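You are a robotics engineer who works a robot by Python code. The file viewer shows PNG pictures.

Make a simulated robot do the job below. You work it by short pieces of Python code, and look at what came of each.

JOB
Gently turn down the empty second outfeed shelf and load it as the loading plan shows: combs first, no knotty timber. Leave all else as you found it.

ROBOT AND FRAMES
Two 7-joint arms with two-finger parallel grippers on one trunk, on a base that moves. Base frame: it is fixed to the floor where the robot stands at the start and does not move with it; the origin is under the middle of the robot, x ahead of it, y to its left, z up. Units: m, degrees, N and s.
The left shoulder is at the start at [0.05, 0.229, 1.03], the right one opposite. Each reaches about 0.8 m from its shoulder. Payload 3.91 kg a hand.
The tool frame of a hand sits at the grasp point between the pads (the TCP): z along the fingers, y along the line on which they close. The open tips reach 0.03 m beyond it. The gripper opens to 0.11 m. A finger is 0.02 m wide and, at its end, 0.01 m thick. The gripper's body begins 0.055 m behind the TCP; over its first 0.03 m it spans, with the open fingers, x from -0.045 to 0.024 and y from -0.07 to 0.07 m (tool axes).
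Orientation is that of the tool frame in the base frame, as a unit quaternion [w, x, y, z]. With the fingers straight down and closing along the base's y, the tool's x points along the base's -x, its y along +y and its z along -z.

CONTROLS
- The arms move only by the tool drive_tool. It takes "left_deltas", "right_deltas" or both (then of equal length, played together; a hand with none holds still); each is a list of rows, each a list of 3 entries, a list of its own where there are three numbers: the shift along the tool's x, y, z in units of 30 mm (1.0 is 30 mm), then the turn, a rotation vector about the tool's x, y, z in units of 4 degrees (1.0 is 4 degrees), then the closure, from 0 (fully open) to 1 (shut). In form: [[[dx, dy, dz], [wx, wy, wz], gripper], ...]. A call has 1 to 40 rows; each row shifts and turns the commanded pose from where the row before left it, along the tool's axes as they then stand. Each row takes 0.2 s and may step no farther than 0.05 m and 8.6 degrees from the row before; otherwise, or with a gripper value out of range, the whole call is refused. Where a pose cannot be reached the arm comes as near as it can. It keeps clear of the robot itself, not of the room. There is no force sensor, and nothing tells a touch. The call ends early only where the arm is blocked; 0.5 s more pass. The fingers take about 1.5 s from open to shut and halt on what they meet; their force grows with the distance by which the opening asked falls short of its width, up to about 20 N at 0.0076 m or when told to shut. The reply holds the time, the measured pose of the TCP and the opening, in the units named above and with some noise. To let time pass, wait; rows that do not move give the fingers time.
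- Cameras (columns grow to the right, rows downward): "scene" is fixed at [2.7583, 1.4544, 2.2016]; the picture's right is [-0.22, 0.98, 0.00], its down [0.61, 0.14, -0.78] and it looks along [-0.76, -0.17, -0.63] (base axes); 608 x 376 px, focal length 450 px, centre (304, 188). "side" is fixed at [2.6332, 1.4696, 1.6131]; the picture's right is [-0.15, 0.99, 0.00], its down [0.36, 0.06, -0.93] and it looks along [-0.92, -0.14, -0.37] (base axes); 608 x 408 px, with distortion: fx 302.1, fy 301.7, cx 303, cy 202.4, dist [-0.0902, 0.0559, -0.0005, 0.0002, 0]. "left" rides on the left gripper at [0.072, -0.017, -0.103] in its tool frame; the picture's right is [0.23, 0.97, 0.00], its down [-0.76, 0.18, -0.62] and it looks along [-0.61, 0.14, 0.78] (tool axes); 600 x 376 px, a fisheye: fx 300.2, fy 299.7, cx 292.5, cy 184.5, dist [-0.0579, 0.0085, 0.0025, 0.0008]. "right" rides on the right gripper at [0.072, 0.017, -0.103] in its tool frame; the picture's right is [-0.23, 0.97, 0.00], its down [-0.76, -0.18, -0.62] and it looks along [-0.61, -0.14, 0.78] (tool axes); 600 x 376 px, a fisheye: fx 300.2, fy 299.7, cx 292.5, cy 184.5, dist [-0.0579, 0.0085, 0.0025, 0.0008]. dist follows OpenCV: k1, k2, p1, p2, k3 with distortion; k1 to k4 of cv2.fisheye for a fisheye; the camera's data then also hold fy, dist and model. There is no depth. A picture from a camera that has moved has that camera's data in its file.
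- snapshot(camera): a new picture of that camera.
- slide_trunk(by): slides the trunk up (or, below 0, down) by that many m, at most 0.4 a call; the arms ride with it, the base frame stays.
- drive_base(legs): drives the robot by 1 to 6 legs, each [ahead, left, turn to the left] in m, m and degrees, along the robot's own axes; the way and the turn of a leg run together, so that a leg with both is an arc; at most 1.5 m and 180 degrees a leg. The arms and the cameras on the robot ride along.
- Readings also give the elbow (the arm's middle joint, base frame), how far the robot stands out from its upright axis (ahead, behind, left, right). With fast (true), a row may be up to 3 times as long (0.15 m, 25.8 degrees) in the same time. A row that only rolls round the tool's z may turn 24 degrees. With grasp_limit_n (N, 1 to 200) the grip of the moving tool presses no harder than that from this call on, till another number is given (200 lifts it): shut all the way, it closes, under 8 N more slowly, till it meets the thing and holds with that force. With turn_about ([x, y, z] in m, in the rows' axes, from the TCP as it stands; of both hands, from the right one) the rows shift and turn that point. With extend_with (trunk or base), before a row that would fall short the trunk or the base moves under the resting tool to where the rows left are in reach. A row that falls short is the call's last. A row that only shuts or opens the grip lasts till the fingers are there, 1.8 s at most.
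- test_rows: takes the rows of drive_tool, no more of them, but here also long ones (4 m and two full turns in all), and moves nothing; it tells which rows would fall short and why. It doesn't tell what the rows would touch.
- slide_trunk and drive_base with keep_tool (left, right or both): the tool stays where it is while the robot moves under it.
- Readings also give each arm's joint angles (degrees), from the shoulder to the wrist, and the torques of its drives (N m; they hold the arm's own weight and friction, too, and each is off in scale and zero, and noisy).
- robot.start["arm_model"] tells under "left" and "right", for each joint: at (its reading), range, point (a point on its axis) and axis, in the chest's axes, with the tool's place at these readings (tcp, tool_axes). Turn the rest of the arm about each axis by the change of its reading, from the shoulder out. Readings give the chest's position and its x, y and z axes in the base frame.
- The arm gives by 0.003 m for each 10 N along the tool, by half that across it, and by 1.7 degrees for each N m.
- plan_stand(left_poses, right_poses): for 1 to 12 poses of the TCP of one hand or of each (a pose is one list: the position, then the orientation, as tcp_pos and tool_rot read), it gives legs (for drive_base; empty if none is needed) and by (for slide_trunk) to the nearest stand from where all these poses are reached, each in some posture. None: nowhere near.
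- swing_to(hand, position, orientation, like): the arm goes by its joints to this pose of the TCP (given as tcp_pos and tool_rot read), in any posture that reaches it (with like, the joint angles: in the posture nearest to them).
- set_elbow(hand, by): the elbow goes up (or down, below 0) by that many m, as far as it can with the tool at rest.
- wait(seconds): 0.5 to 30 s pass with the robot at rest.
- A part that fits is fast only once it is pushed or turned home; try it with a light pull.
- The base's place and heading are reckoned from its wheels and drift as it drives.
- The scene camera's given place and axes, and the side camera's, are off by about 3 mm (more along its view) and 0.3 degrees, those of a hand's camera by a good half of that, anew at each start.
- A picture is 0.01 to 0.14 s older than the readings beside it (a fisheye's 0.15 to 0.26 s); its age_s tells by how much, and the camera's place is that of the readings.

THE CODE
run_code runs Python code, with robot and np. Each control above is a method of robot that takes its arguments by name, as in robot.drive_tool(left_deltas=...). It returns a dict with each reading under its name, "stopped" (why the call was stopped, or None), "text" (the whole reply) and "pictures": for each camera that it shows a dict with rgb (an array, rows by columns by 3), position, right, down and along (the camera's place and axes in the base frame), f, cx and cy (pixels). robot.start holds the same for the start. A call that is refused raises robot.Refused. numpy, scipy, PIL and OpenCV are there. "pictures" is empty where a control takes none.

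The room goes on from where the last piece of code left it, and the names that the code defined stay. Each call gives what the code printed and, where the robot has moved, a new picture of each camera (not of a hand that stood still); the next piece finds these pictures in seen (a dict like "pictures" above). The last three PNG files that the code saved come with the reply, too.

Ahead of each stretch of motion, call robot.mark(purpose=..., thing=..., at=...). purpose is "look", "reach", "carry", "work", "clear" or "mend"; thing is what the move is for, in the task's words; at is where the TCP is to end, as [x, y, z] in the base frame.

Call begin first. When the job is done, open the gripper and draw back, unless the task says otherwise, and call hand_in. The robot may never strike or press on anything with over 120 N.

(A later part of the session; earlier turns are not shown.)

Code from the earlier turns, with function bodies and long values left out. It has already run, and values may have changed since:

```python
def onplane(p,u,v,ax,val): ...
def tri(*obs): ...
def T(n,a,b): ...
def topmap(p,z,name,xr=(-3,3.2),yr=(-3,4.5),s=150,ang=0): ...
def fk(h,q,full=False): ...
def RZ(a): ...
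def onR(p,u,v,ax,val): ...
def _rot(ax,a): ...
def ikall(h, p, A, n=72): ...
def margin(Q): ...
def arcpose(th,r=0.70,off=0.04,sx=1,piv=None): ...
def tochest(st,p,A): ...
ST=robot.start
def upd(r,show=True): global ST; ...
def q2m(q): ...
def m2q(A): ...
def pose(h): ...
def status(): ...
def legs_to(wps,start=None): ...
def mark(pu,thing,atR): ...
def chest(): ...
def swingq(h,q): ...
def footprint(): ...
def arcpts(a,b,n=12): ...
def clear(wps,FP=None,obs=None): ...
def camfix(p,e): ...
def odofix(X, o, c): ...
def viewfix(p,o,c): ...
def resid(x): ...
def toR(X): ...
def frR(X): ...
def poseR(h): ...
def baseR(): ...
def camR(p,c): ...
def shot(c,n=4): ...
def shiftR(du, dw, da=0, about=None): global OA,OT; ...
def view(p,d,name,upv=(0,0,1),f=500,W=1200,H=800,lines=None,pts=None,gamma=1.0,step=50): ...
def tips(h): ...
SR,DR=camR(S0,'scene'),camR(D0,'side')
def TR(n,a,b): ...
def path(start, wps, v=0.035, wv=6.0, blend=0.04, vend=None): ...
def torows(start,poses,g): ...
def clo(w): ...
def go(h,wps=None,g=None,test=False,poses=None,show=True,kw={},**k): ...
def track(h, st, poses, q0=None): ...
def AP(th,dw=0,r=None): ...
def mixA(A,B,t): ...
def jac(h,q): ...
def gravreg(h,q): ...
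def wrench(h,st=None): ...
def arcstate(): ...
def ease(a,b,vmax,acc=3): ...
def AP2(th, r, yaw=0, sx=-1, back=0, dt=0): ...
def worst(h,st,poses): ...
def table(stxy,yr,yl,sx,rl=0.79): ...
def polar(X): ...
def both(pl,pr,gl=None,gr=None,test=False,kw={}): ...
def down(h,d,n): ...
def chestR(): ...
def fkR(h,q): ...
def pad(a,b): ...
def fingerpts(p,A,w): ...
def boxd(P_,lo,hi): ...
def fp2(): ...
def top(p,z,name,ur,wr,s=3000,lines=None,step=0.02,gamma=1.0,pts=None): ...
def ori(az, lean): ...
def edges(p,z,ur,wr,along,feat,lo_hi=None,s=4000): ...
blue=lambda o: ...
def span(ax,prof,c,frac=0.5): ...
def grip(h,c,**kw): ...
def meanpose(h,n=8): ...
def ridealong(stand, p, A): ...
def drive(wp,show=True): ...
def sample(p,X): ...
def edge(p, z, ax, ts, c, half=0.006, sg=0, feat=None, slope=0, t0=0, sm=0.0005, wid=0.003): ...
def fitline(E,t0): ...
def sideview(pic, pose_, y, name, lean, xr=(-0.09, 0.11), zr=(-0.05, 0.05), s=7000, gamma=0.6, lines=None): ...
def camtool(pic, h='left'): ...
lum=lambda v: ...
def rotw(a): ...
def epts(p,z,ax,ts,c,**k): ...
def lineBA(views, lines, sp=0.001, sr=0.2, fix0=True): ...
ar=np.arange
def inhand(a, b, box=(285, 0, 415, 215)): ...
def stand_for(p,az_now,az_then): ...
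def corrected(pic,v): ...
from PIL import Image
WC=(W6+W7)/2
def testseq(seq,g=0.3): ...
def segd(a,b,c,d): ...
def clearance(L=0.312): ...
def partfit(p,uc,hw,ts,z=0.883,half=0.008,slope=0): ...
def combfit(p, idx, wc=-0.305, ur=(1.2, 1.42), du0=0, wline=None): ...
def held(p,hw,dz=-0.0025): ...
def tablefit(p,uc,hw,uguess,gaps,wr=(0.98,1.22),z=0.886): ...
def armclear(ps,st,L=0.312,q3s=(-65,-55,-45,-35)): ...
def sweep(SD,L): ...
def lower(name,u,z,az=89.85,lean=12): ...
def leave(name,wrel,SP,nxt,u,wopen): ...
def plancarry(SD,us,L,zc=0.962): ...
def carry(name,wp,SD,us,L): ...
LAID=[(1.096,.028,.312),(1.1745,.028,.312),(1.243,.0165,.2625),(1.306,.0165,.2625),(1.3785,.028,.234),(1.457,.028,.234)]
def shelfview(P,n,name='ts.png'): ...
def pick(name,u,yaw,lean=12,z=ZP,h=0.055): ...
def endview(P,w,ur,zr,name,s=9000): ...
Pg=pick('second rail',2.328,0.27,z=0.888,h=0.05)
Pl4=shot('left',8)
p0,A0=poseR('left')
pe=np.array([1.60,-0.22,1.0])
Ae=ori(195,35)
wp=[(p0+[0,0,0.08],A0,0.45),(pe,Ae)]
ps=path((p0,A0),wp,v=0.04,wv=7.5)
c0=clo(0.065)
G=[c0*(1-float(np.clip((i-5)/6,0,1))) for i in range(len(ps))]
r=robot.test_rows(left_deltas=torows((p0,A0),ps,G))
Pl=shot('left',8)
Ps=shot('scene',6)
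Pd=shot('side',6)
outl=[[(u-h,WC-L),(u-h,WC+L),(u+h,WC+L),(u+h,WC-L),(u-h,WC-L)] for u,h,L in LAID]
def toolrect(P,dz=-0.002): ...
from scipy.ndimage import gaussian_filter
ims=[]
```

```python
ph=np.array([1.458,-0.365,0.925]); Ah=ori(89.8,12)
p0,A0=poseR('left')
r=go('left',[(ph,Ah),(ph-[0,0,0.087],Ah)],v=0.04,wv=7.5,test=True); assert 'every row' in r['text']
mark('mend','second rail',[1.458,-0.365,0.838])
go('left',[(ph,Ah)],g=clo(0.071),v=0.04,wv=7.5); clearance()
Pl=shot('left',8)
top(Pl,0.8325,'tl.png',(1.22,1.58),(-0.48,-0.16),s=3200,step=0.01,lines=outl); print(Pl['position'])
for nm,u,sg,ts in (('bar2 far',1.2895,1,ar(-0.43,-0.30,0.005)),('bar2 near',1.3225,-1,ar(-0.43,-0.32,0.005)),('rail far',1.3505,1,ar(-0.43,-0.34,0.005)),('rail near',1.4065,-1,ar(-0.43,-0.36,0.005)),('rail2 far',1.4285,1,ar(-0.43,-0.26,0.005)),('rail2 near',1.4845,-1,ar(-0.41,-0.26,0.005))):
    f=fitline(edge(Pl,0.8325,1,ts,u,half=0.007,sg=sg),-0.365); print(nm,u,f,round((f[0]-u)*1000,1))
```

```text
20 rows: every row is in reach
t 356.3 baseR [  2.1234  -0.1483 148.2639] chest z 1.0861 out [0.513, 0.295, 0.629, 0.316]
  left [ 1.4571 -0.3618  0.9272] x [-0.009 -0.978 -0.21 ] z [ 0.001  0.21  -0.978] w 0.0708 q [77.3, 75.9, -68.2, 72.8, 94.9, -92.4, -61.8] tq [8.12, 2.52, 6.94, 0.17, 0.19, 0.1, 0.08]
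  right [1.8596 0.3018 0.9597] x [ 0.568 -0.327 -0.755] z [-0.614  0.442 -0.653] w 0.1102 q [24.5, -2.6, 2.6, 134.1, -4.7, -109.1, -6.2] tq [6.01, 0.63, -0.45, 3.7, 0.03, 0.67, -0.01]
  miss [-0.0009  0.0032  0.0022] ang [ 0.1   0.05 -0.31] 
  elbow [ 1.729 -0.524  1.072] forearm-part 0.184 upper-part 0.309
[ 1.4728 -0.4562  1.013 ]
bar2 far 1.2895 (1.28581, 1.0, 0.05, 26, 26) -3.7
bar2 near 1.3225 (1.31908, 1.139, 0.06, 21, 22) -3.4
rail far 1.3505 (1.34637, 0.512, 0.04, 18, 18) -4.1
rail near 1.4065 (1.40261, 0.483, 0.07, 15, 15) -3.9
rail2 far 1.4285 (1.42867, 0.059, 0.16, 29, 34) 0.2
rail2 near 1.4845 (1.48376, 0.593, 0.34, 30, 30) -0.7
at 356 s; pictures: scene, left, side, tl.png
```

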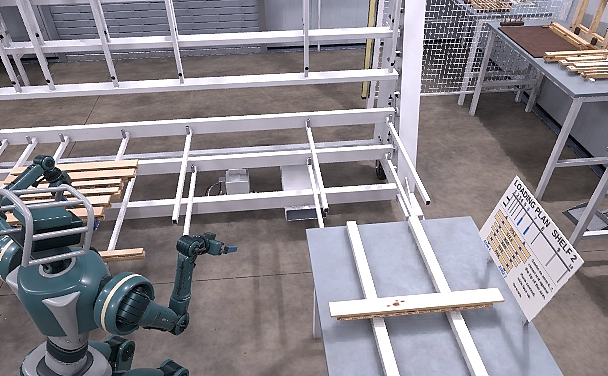

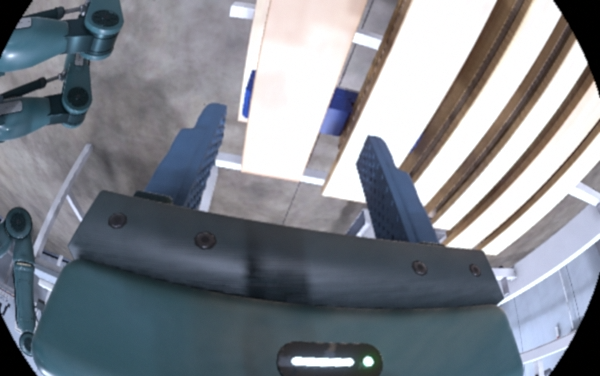

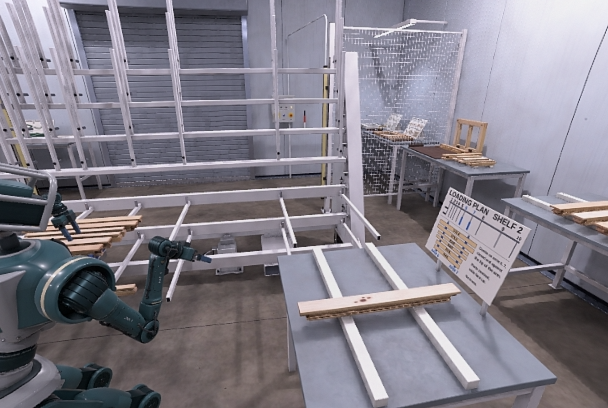

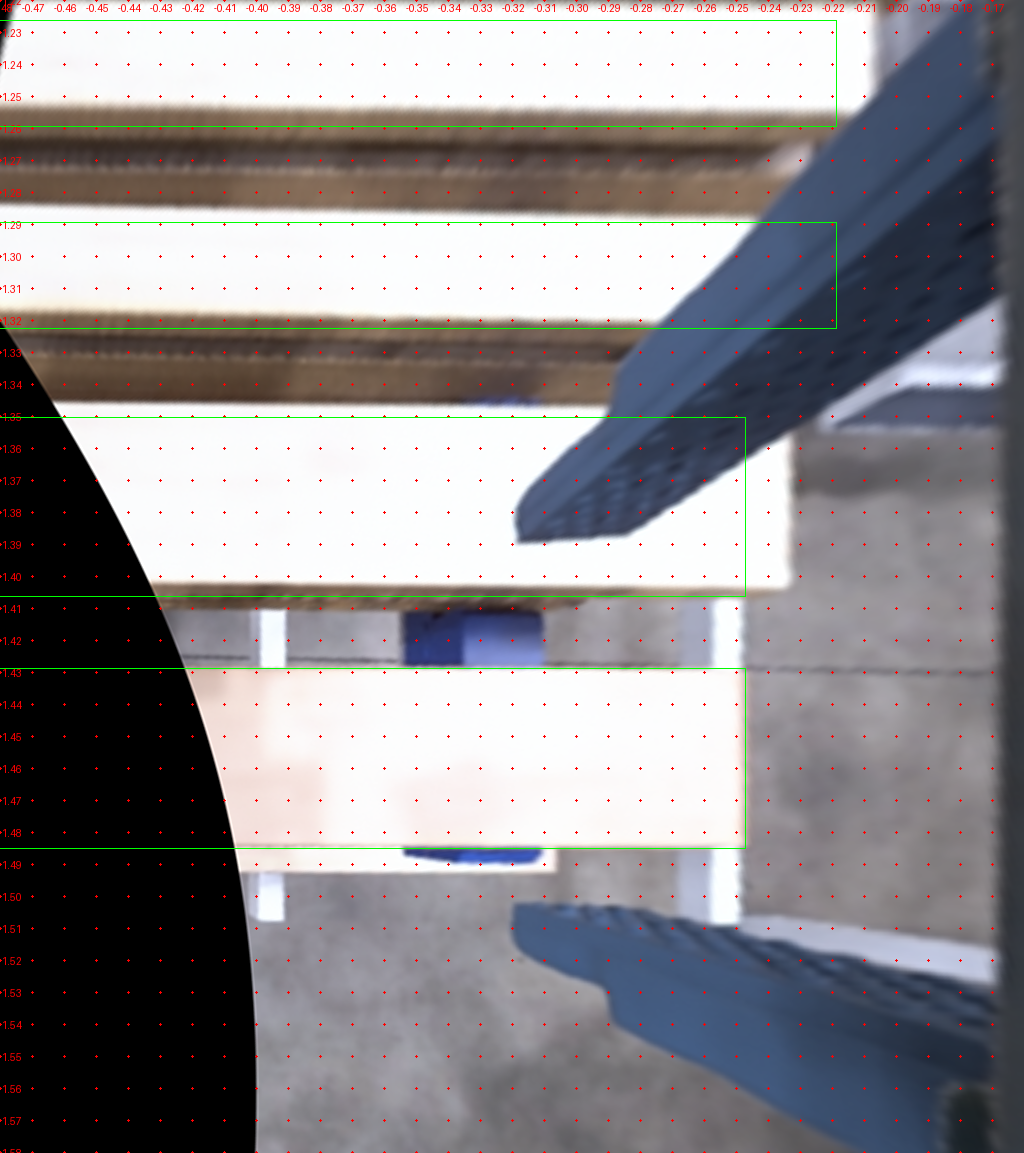

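```python
pg=np.array([1.4573,-0.365,0.838]); Ag=ori(89.65,12)
mark('mend','second rail',pg)
go('left',[(pg+[0,0,0.04],Ag),(pg,Ag,0.6)],v=0.025); wrench('left')
assert not ST['stopped'] and abs(poseR('left')[0][2]-0.838)<0.004 and abs(poseR('left')[0][0]-1.4573)<0.003
grip('left',1.0); status()
p0,A0=poseR('left'); assert abs(ST['left_grip_width']-0.056)<0.002
pt=p0+[-0.0015,0.0132,0.0005]
mark('mend','second rail',pt)
go('left',[(pt,A0)],v=0.004); wrench('left')
print('moved',poseR('left')[0]-p0)
Ps=shot('scene',6); Pl4=shot('left',6)
top(Ps,0.8315,'ts.png',(1.2,1.6),(-0.4,-0.12),s=2800,step=0.02,lines=outl)
top(Pl4,0.8325,'tl.png',(1.30,1.56),(-0.44,-0.26),s=3600,step=0.01)
```

```text
t 358.1 baseR [  2.1234  -0.1483 148.2639] chest z 1.0862 out [0.51, 0.295, 0.632, 0.316]
  left [ 1.458  -0.3679  0.8358] x [-0.007 -0.978 -0.207] z [ 0.     0.207 -0.978] w 0.0708 q [66.0, 75.7, -70.7, 71.8, 96.7, -79.0, -64.9] tq [8.69, 4.57, 6.5, -0.12, 0.17, 0.14, 0.08]
  right [1.8595 0.3019 0.9595] x [ 0.568 -0.327 -0.755] z [-0.614  0.442 -0.653] w 0.1102 q [24.5, -2.6, 2.6, 134.1, -4.6, -109.1, -6.1] tq [6.27, -0.2, -0.48, 3.61, 0.07, 0.6, -0.06]
  miss [ 0.0007 -0.0029 -0.0022] ang [-0.05  0.07 -0.07] 
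  force on hand room [ 0.1  0.2 -0.6] tool [-0.1 -0.1  0.7] moment tool [-0.18  0.52  0.09]
  grip 0.0558
t 359.2 baseR [  2.1234  -0.1483 148.2639] chest z 1.0862 out [0.51, 0.295, 0.631, 0.316]
  left [ 1.458  -0.3677  0.8362] x [-0.002 -0.978 -0.207] z [-0.003  0.207 -0.978] w 0.0558 q [65.9, 75.7, -70.6, 71.9, 96.6, -79.0, -64.5] tq [8.45, 5.03, 7.06, 0.58, 0.23, 0.05, 0.0]
  right [1.8596 0.3018 0.9595] x [ 0.568 -0.327 -0.755] z [-0.614  0.442 -0.653] w 0.1102 q [24.5, -2.6, 2.6, 134.1, -4.6, -109.1, -6.1] tq [6.13, -0.34, -0.23, 3.63, 0.09, 0.61, -0.02]
t 361.4 baseR [  2.1234  -0.1483 148.2639] chest z 1.0862 out [0.519, 0.295, 0.622, 0.316]
  left [ 1.4555 -0.3556  0.8362] x [-0.002 -0.978 -0.207] z [-0.     0.207 -0.978] w 0.0558 q [66.4, 74.2, -70.4, 71.9, 95.6, -79.4, -63.0] tq [10.03, 4.81, 7.65, 0.6, 0.48, 0.23, 0.0]
  right [1.8594 0.3018 0.9595] x [ 0.567 -0.326 -0.756] z [-0.614  0.444 -0.652] w 0.1102 q [24.5, -2.6, 2.6, 134.1, -4.6, -109.1, -6.1] tq [6.09, -0.12, -0.31, 3.57, 0.08, 0.55, -0.01]
  miss [-0.0009 -0.0011 -0.0005] ang [-0.03 -0.16 -0.02] 
  force on hand room [-1.2 -0.1 -3.9] tool [0.9 1.1 3.8] moment tool [-0.06  0.65  0.01]
moved [-0.0024  0.0121  0.    ]
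at 361 s; pictures: scene, left, side, ts.png, tl.png
```

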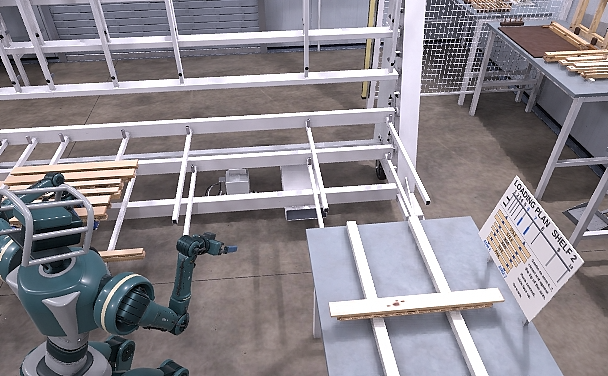

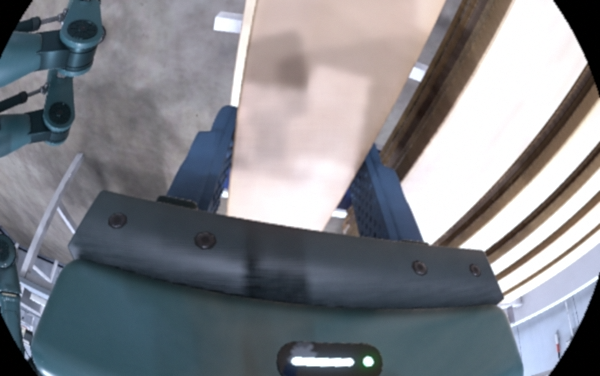

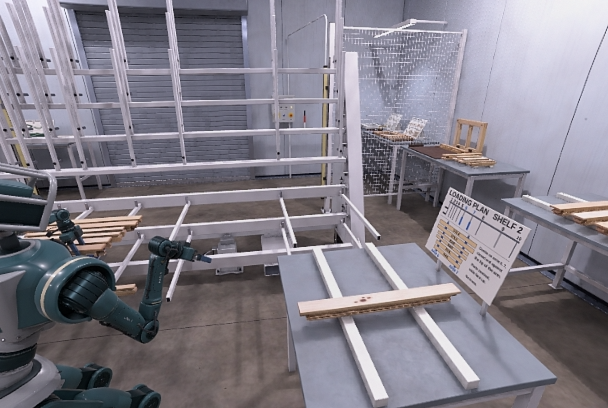

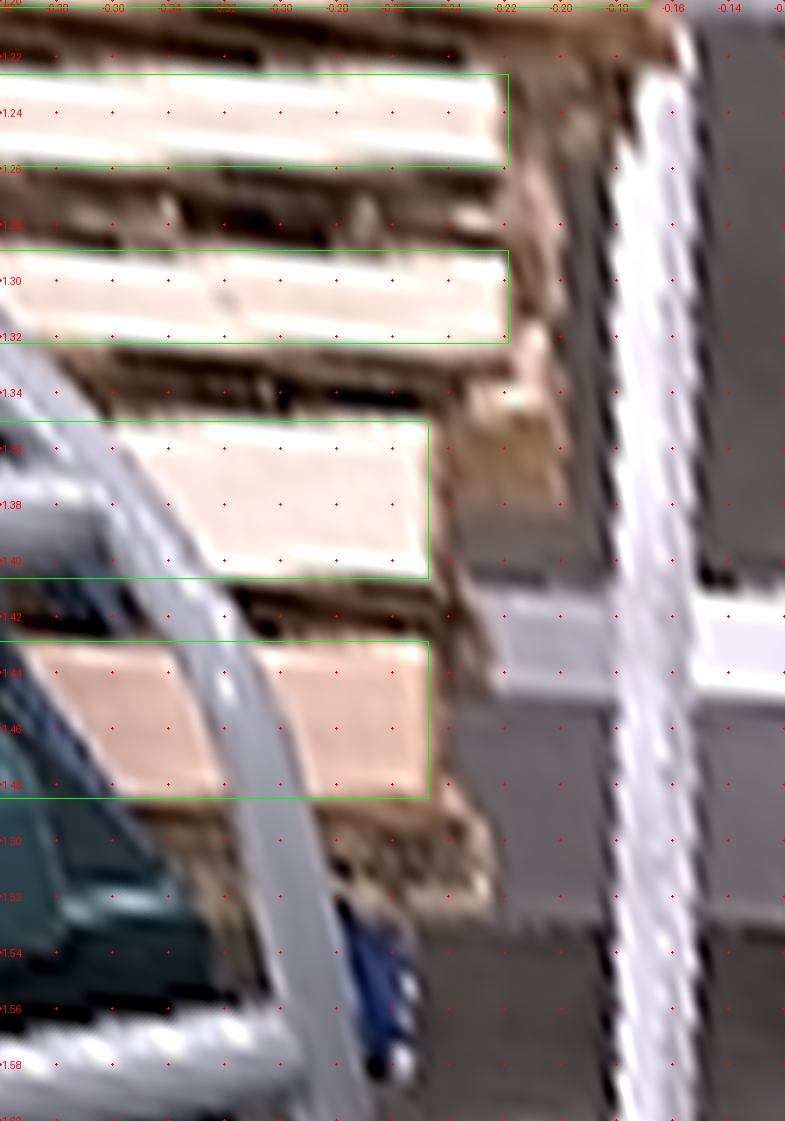

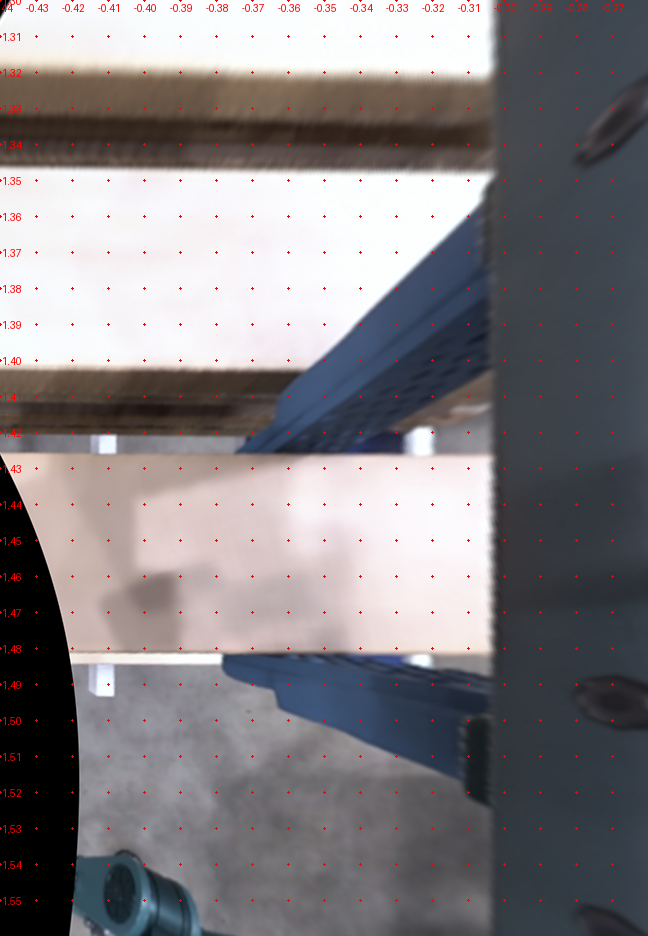

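```python
p0,A0=poseR('left')
pe=np.array([1.61,-0.27,1.0]); Ae=ori(178,30)
wp=[(p0+[0,0,0.08],A0,0.45),(pe,Ae)]
ps=path((p0,A0),wp,v=0.04,wv=7.5)
c0=clo(0.064); G=[c0*(1-float(np.clip((i-5)/6,0,1))) for i in range(len(ps))]
r=robot.test_rows(left_deltas=torows((p0,A0),ps,G)); print(r['text'][:400]); assert 'every row' in r['text']
mark('clear','second rail',pe)
grip('left',c0)
go('left',wp,g=G,v=0.04,wv=7.5); clearance()
Pl=shot('left',8); Ps=shot('scene',6); Pd=shot('side',6)
V=view(Pl,np.array([1.35,-0.47,0.80])-Pl['position'],'v.png',f=620,W=1300,H=850,step=100)
top(Pl,0.8325,'tl.png',(1.15,1.58),(-0.80,-0.15),s=2000,step=0.02)
shelfview(Ps,6)
```

```text
every row is in reach
  grip 0.0638
t 367.2 baseR [  2.1234  -0.1483 148.2639] chest z 1.0862 out [0.499, 0.295, 0.6, 0.316]
  left [ 1.6098 -0.268   1.0002] x [ 0.864 -0.034 -0.502] z [-0.502  0.017 -0.865] w 0.11 q [75.2, 84.3, -56.1, 134.2, 72.6, -98.2, 74.5] tq [6.21, 1.79, 6.22, -1.37, -0.28, 0.01, -0.04]
  right [1.8595 0.3019 0.9595] x [ 0.568 -0.327 -0.755] z [-0.614  0.442 -0.653] w 0.1102 q [24.5, -2.6, 2.6, 134.1, -4.6, -109.1, -6.1] tq [5.95, -0.05, -0.16, 3.55, 0.09, 0.59, -0.02]
  miss [-0.0002  0.002   0.0002] ang [-0.13  0.15 -0.15] 
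  elbow [ 1.762 -0.557  1.085] forearm-part 0.158 upper-part 0.101
at 367 s; pictures: scene, left, side, v.png, tl.png, ts.png
```

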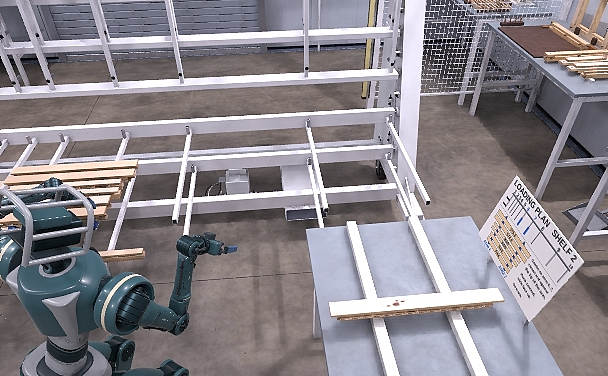

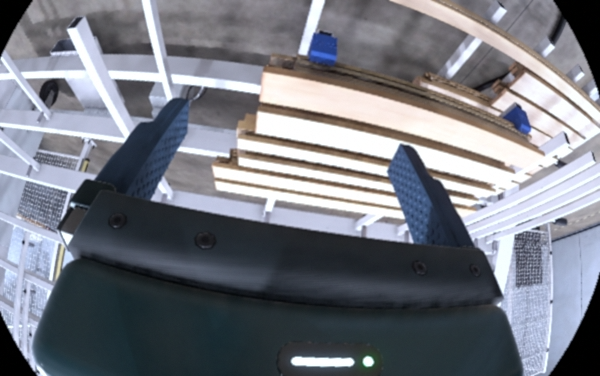

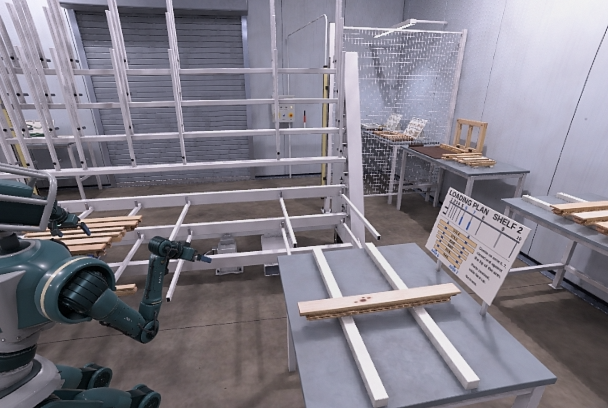

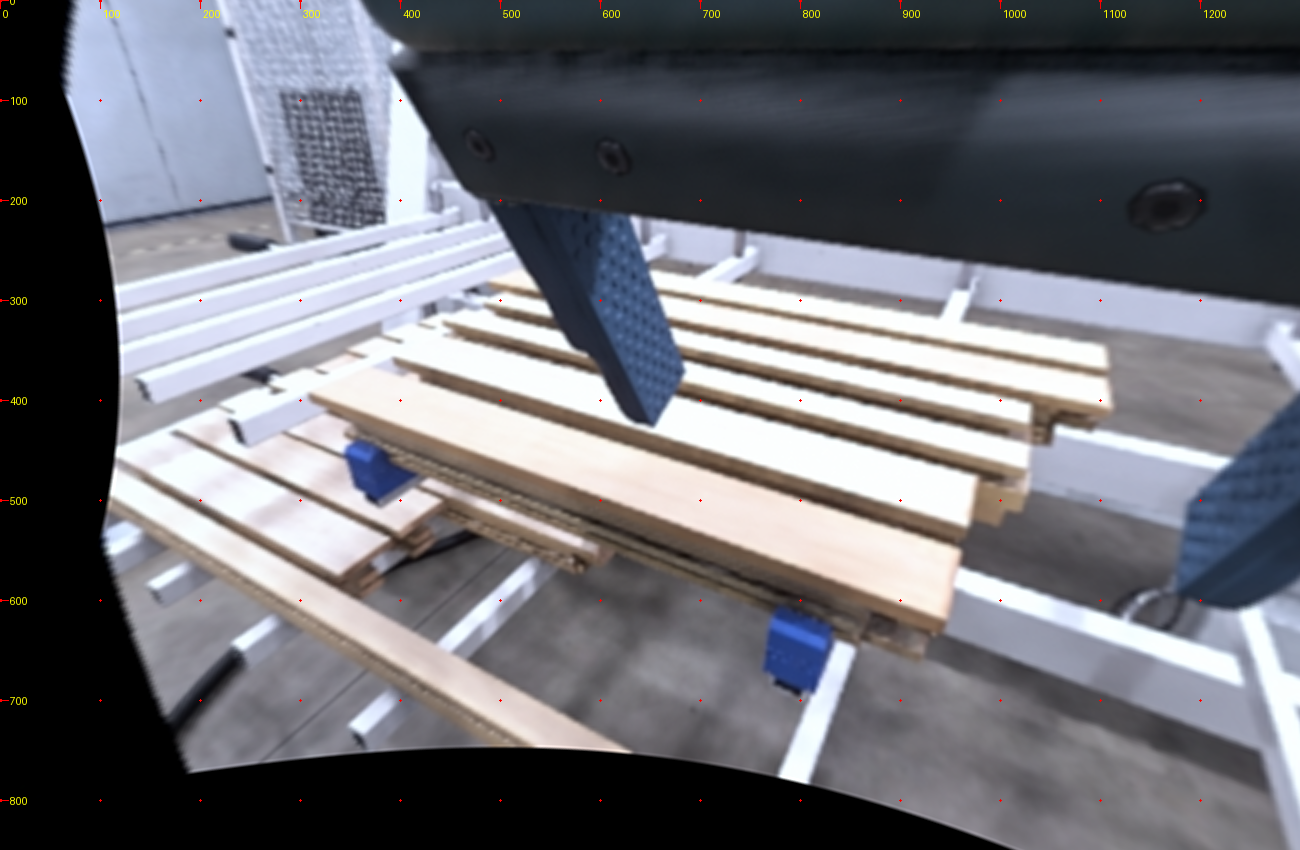

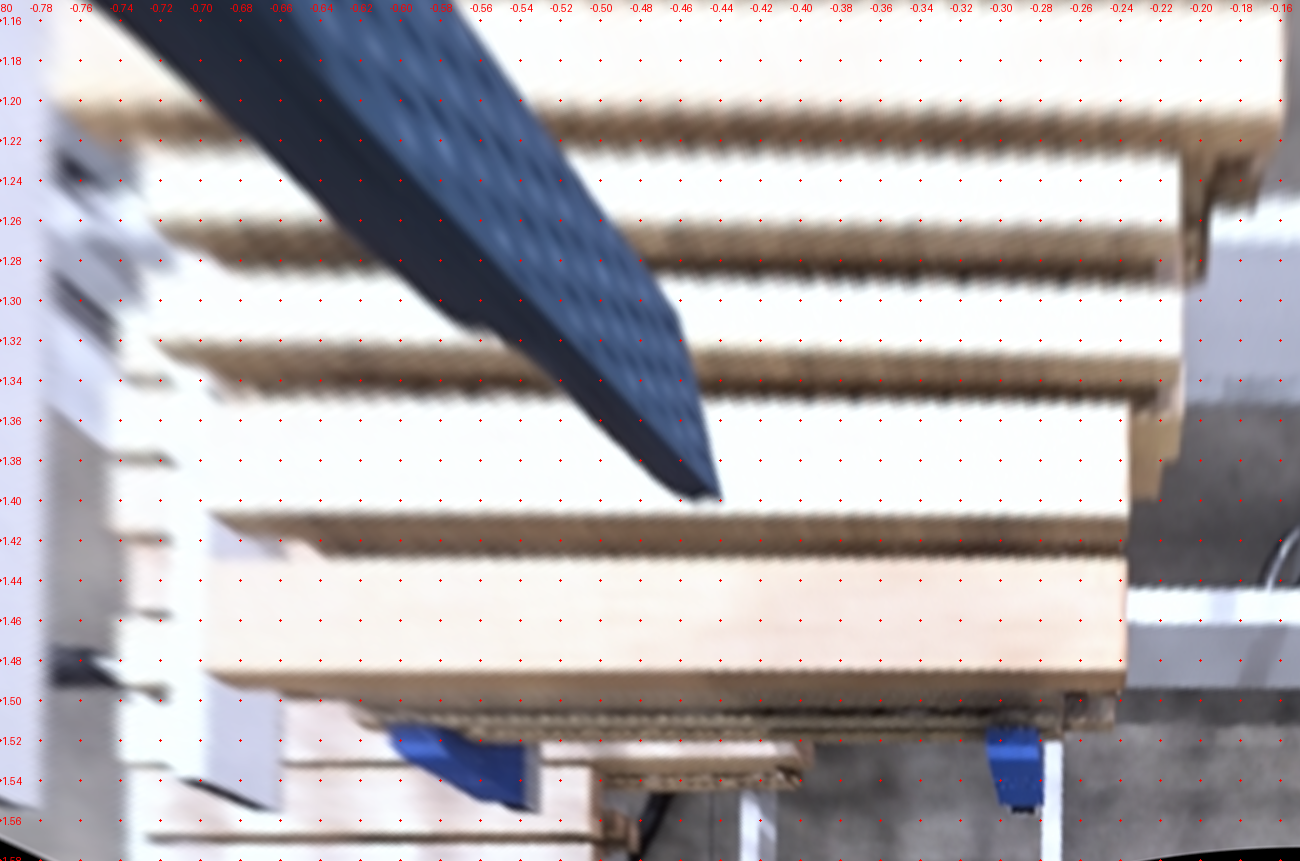

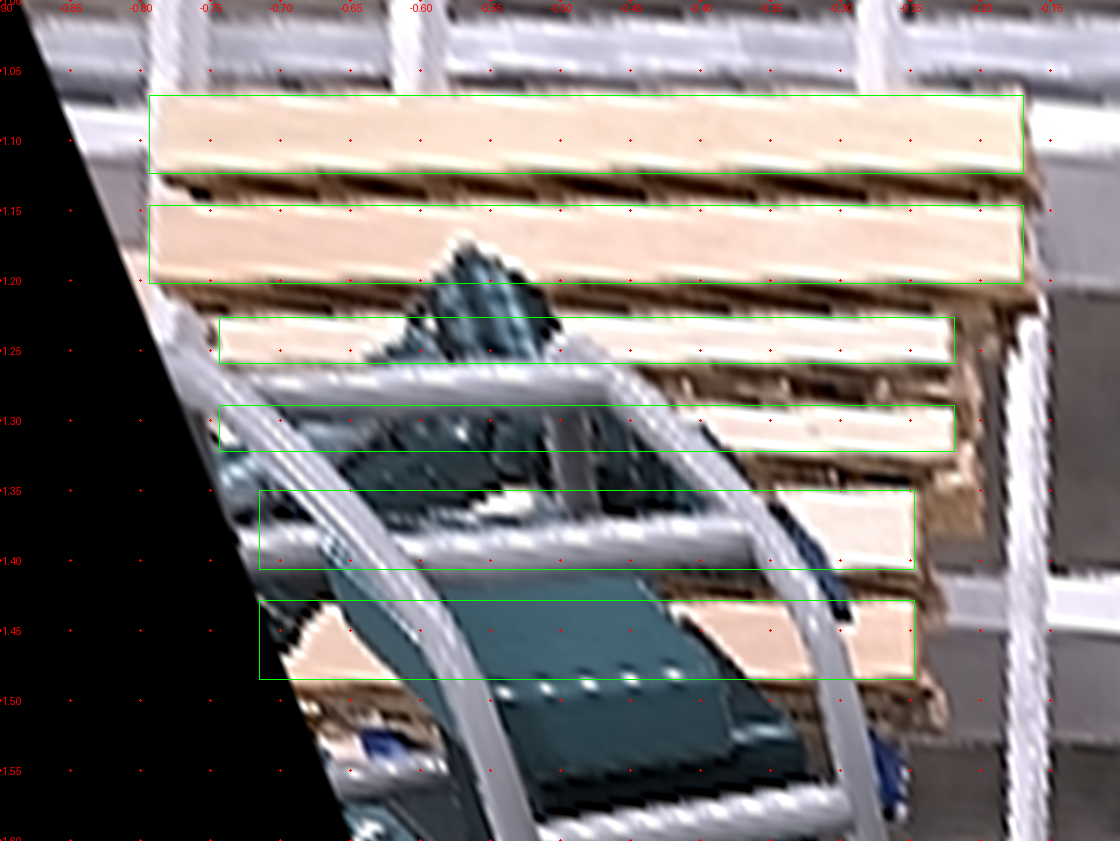

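```python
def u8(a): return np.clip(a,0,255).astype(np.uint8)
for nm,a,b in (('cs.png',SR,Ps),('cd.png',DR,Pd)):
    A_=a['rgb'].astype(float); B_=b['rgb'].astype(float)
    d=np.abs(gaussian_filter(A_,(1,1,0))-gaussian_filter(B_,(1,1,0))).max(2)
    Image.fromarray(np.vstack([np.hstack([u8(A_),u8(B_)]),np.hstack([u8(np.repeat(d[...,None]*3,3,2)),u8((A_+B_)/2)])])).save(nm)
print('knotty stile'); partfit(SR,2.139,0.028,ar(0.75,1.25,0.01)); partfit(Ps,2.139,0.028,ar(0.75,1.25,0.01))
```

```text
knotty stile
   (2.11078, 0.239, 0.58, 46, 50) (2.1673, 0.19, 0.44, 50, 50) centre 2.1390 width 0.0565 yaw 0.21
   (2.11082, 0.257, 0.56, 40, 50) (2.16733, 0.181, 0.46, 50, 50) centre 2.1391 width 0.0565 yaw 0.22
at 367 s; pictures: cs.png, cd.png
```

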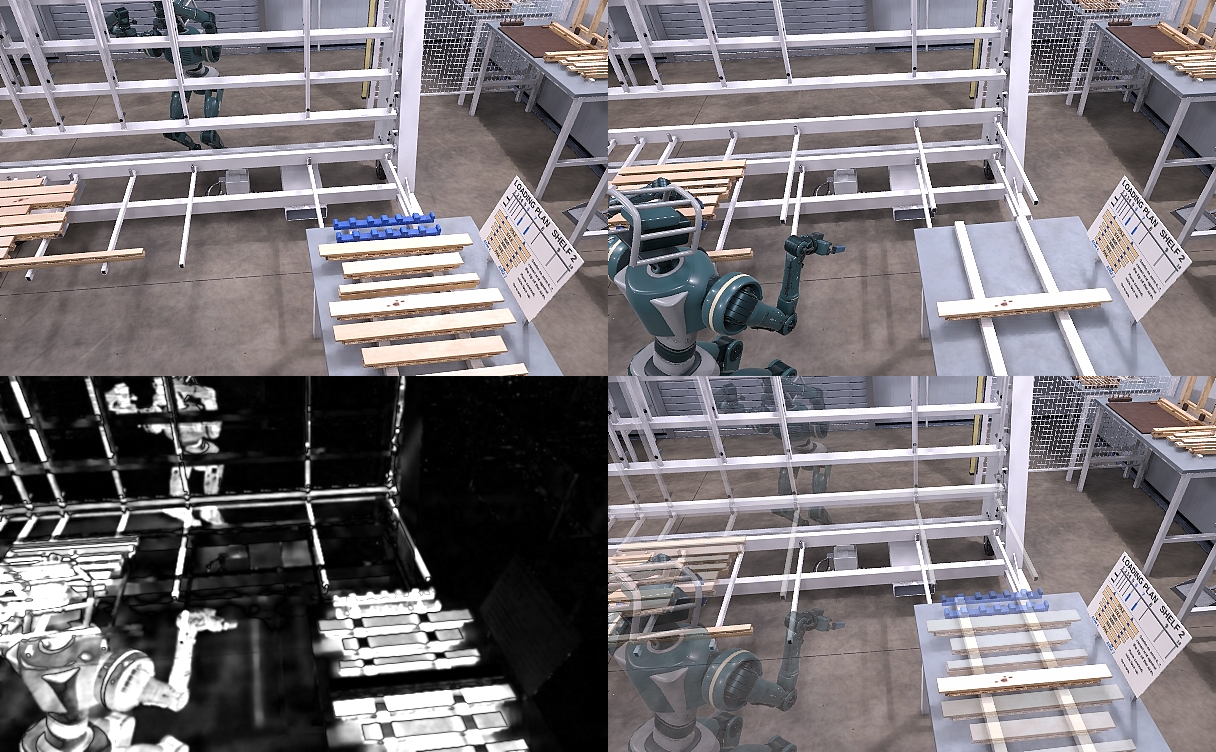

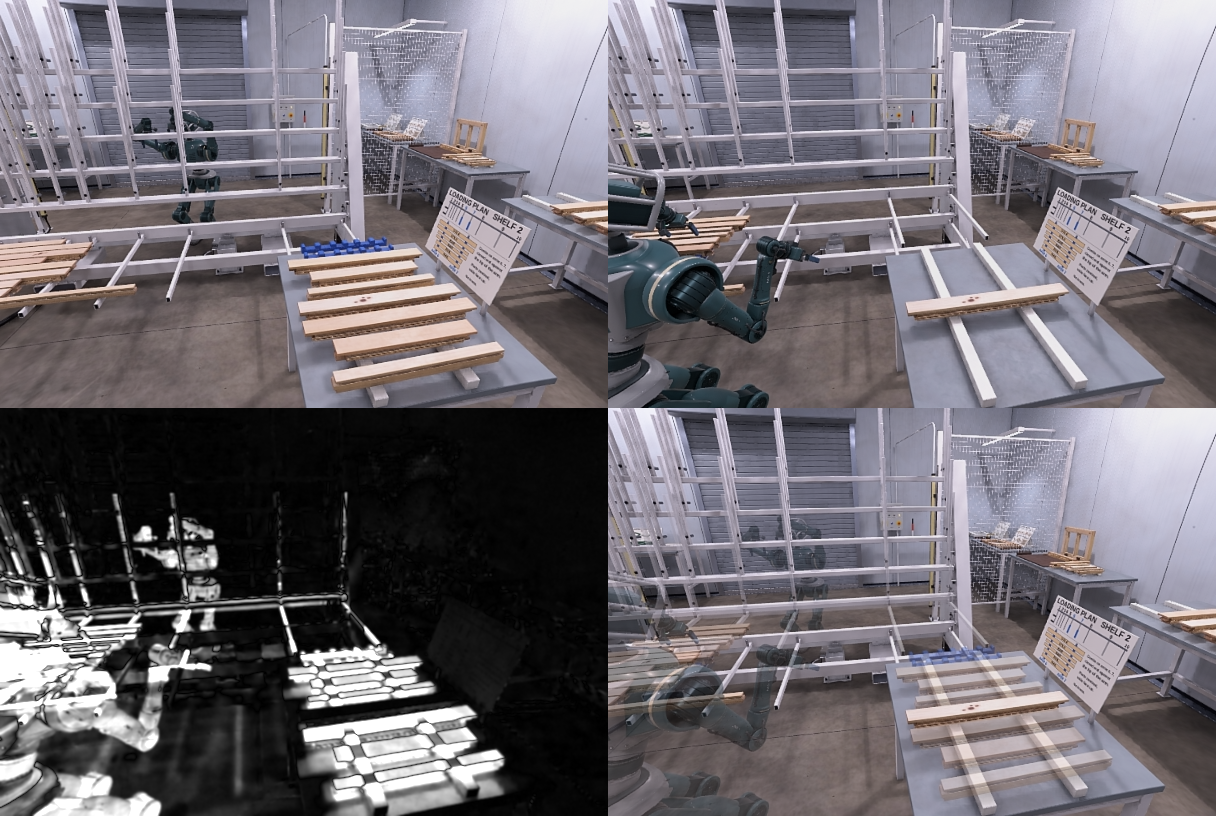

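Request:
hand_in()

```text
Handed in.
```

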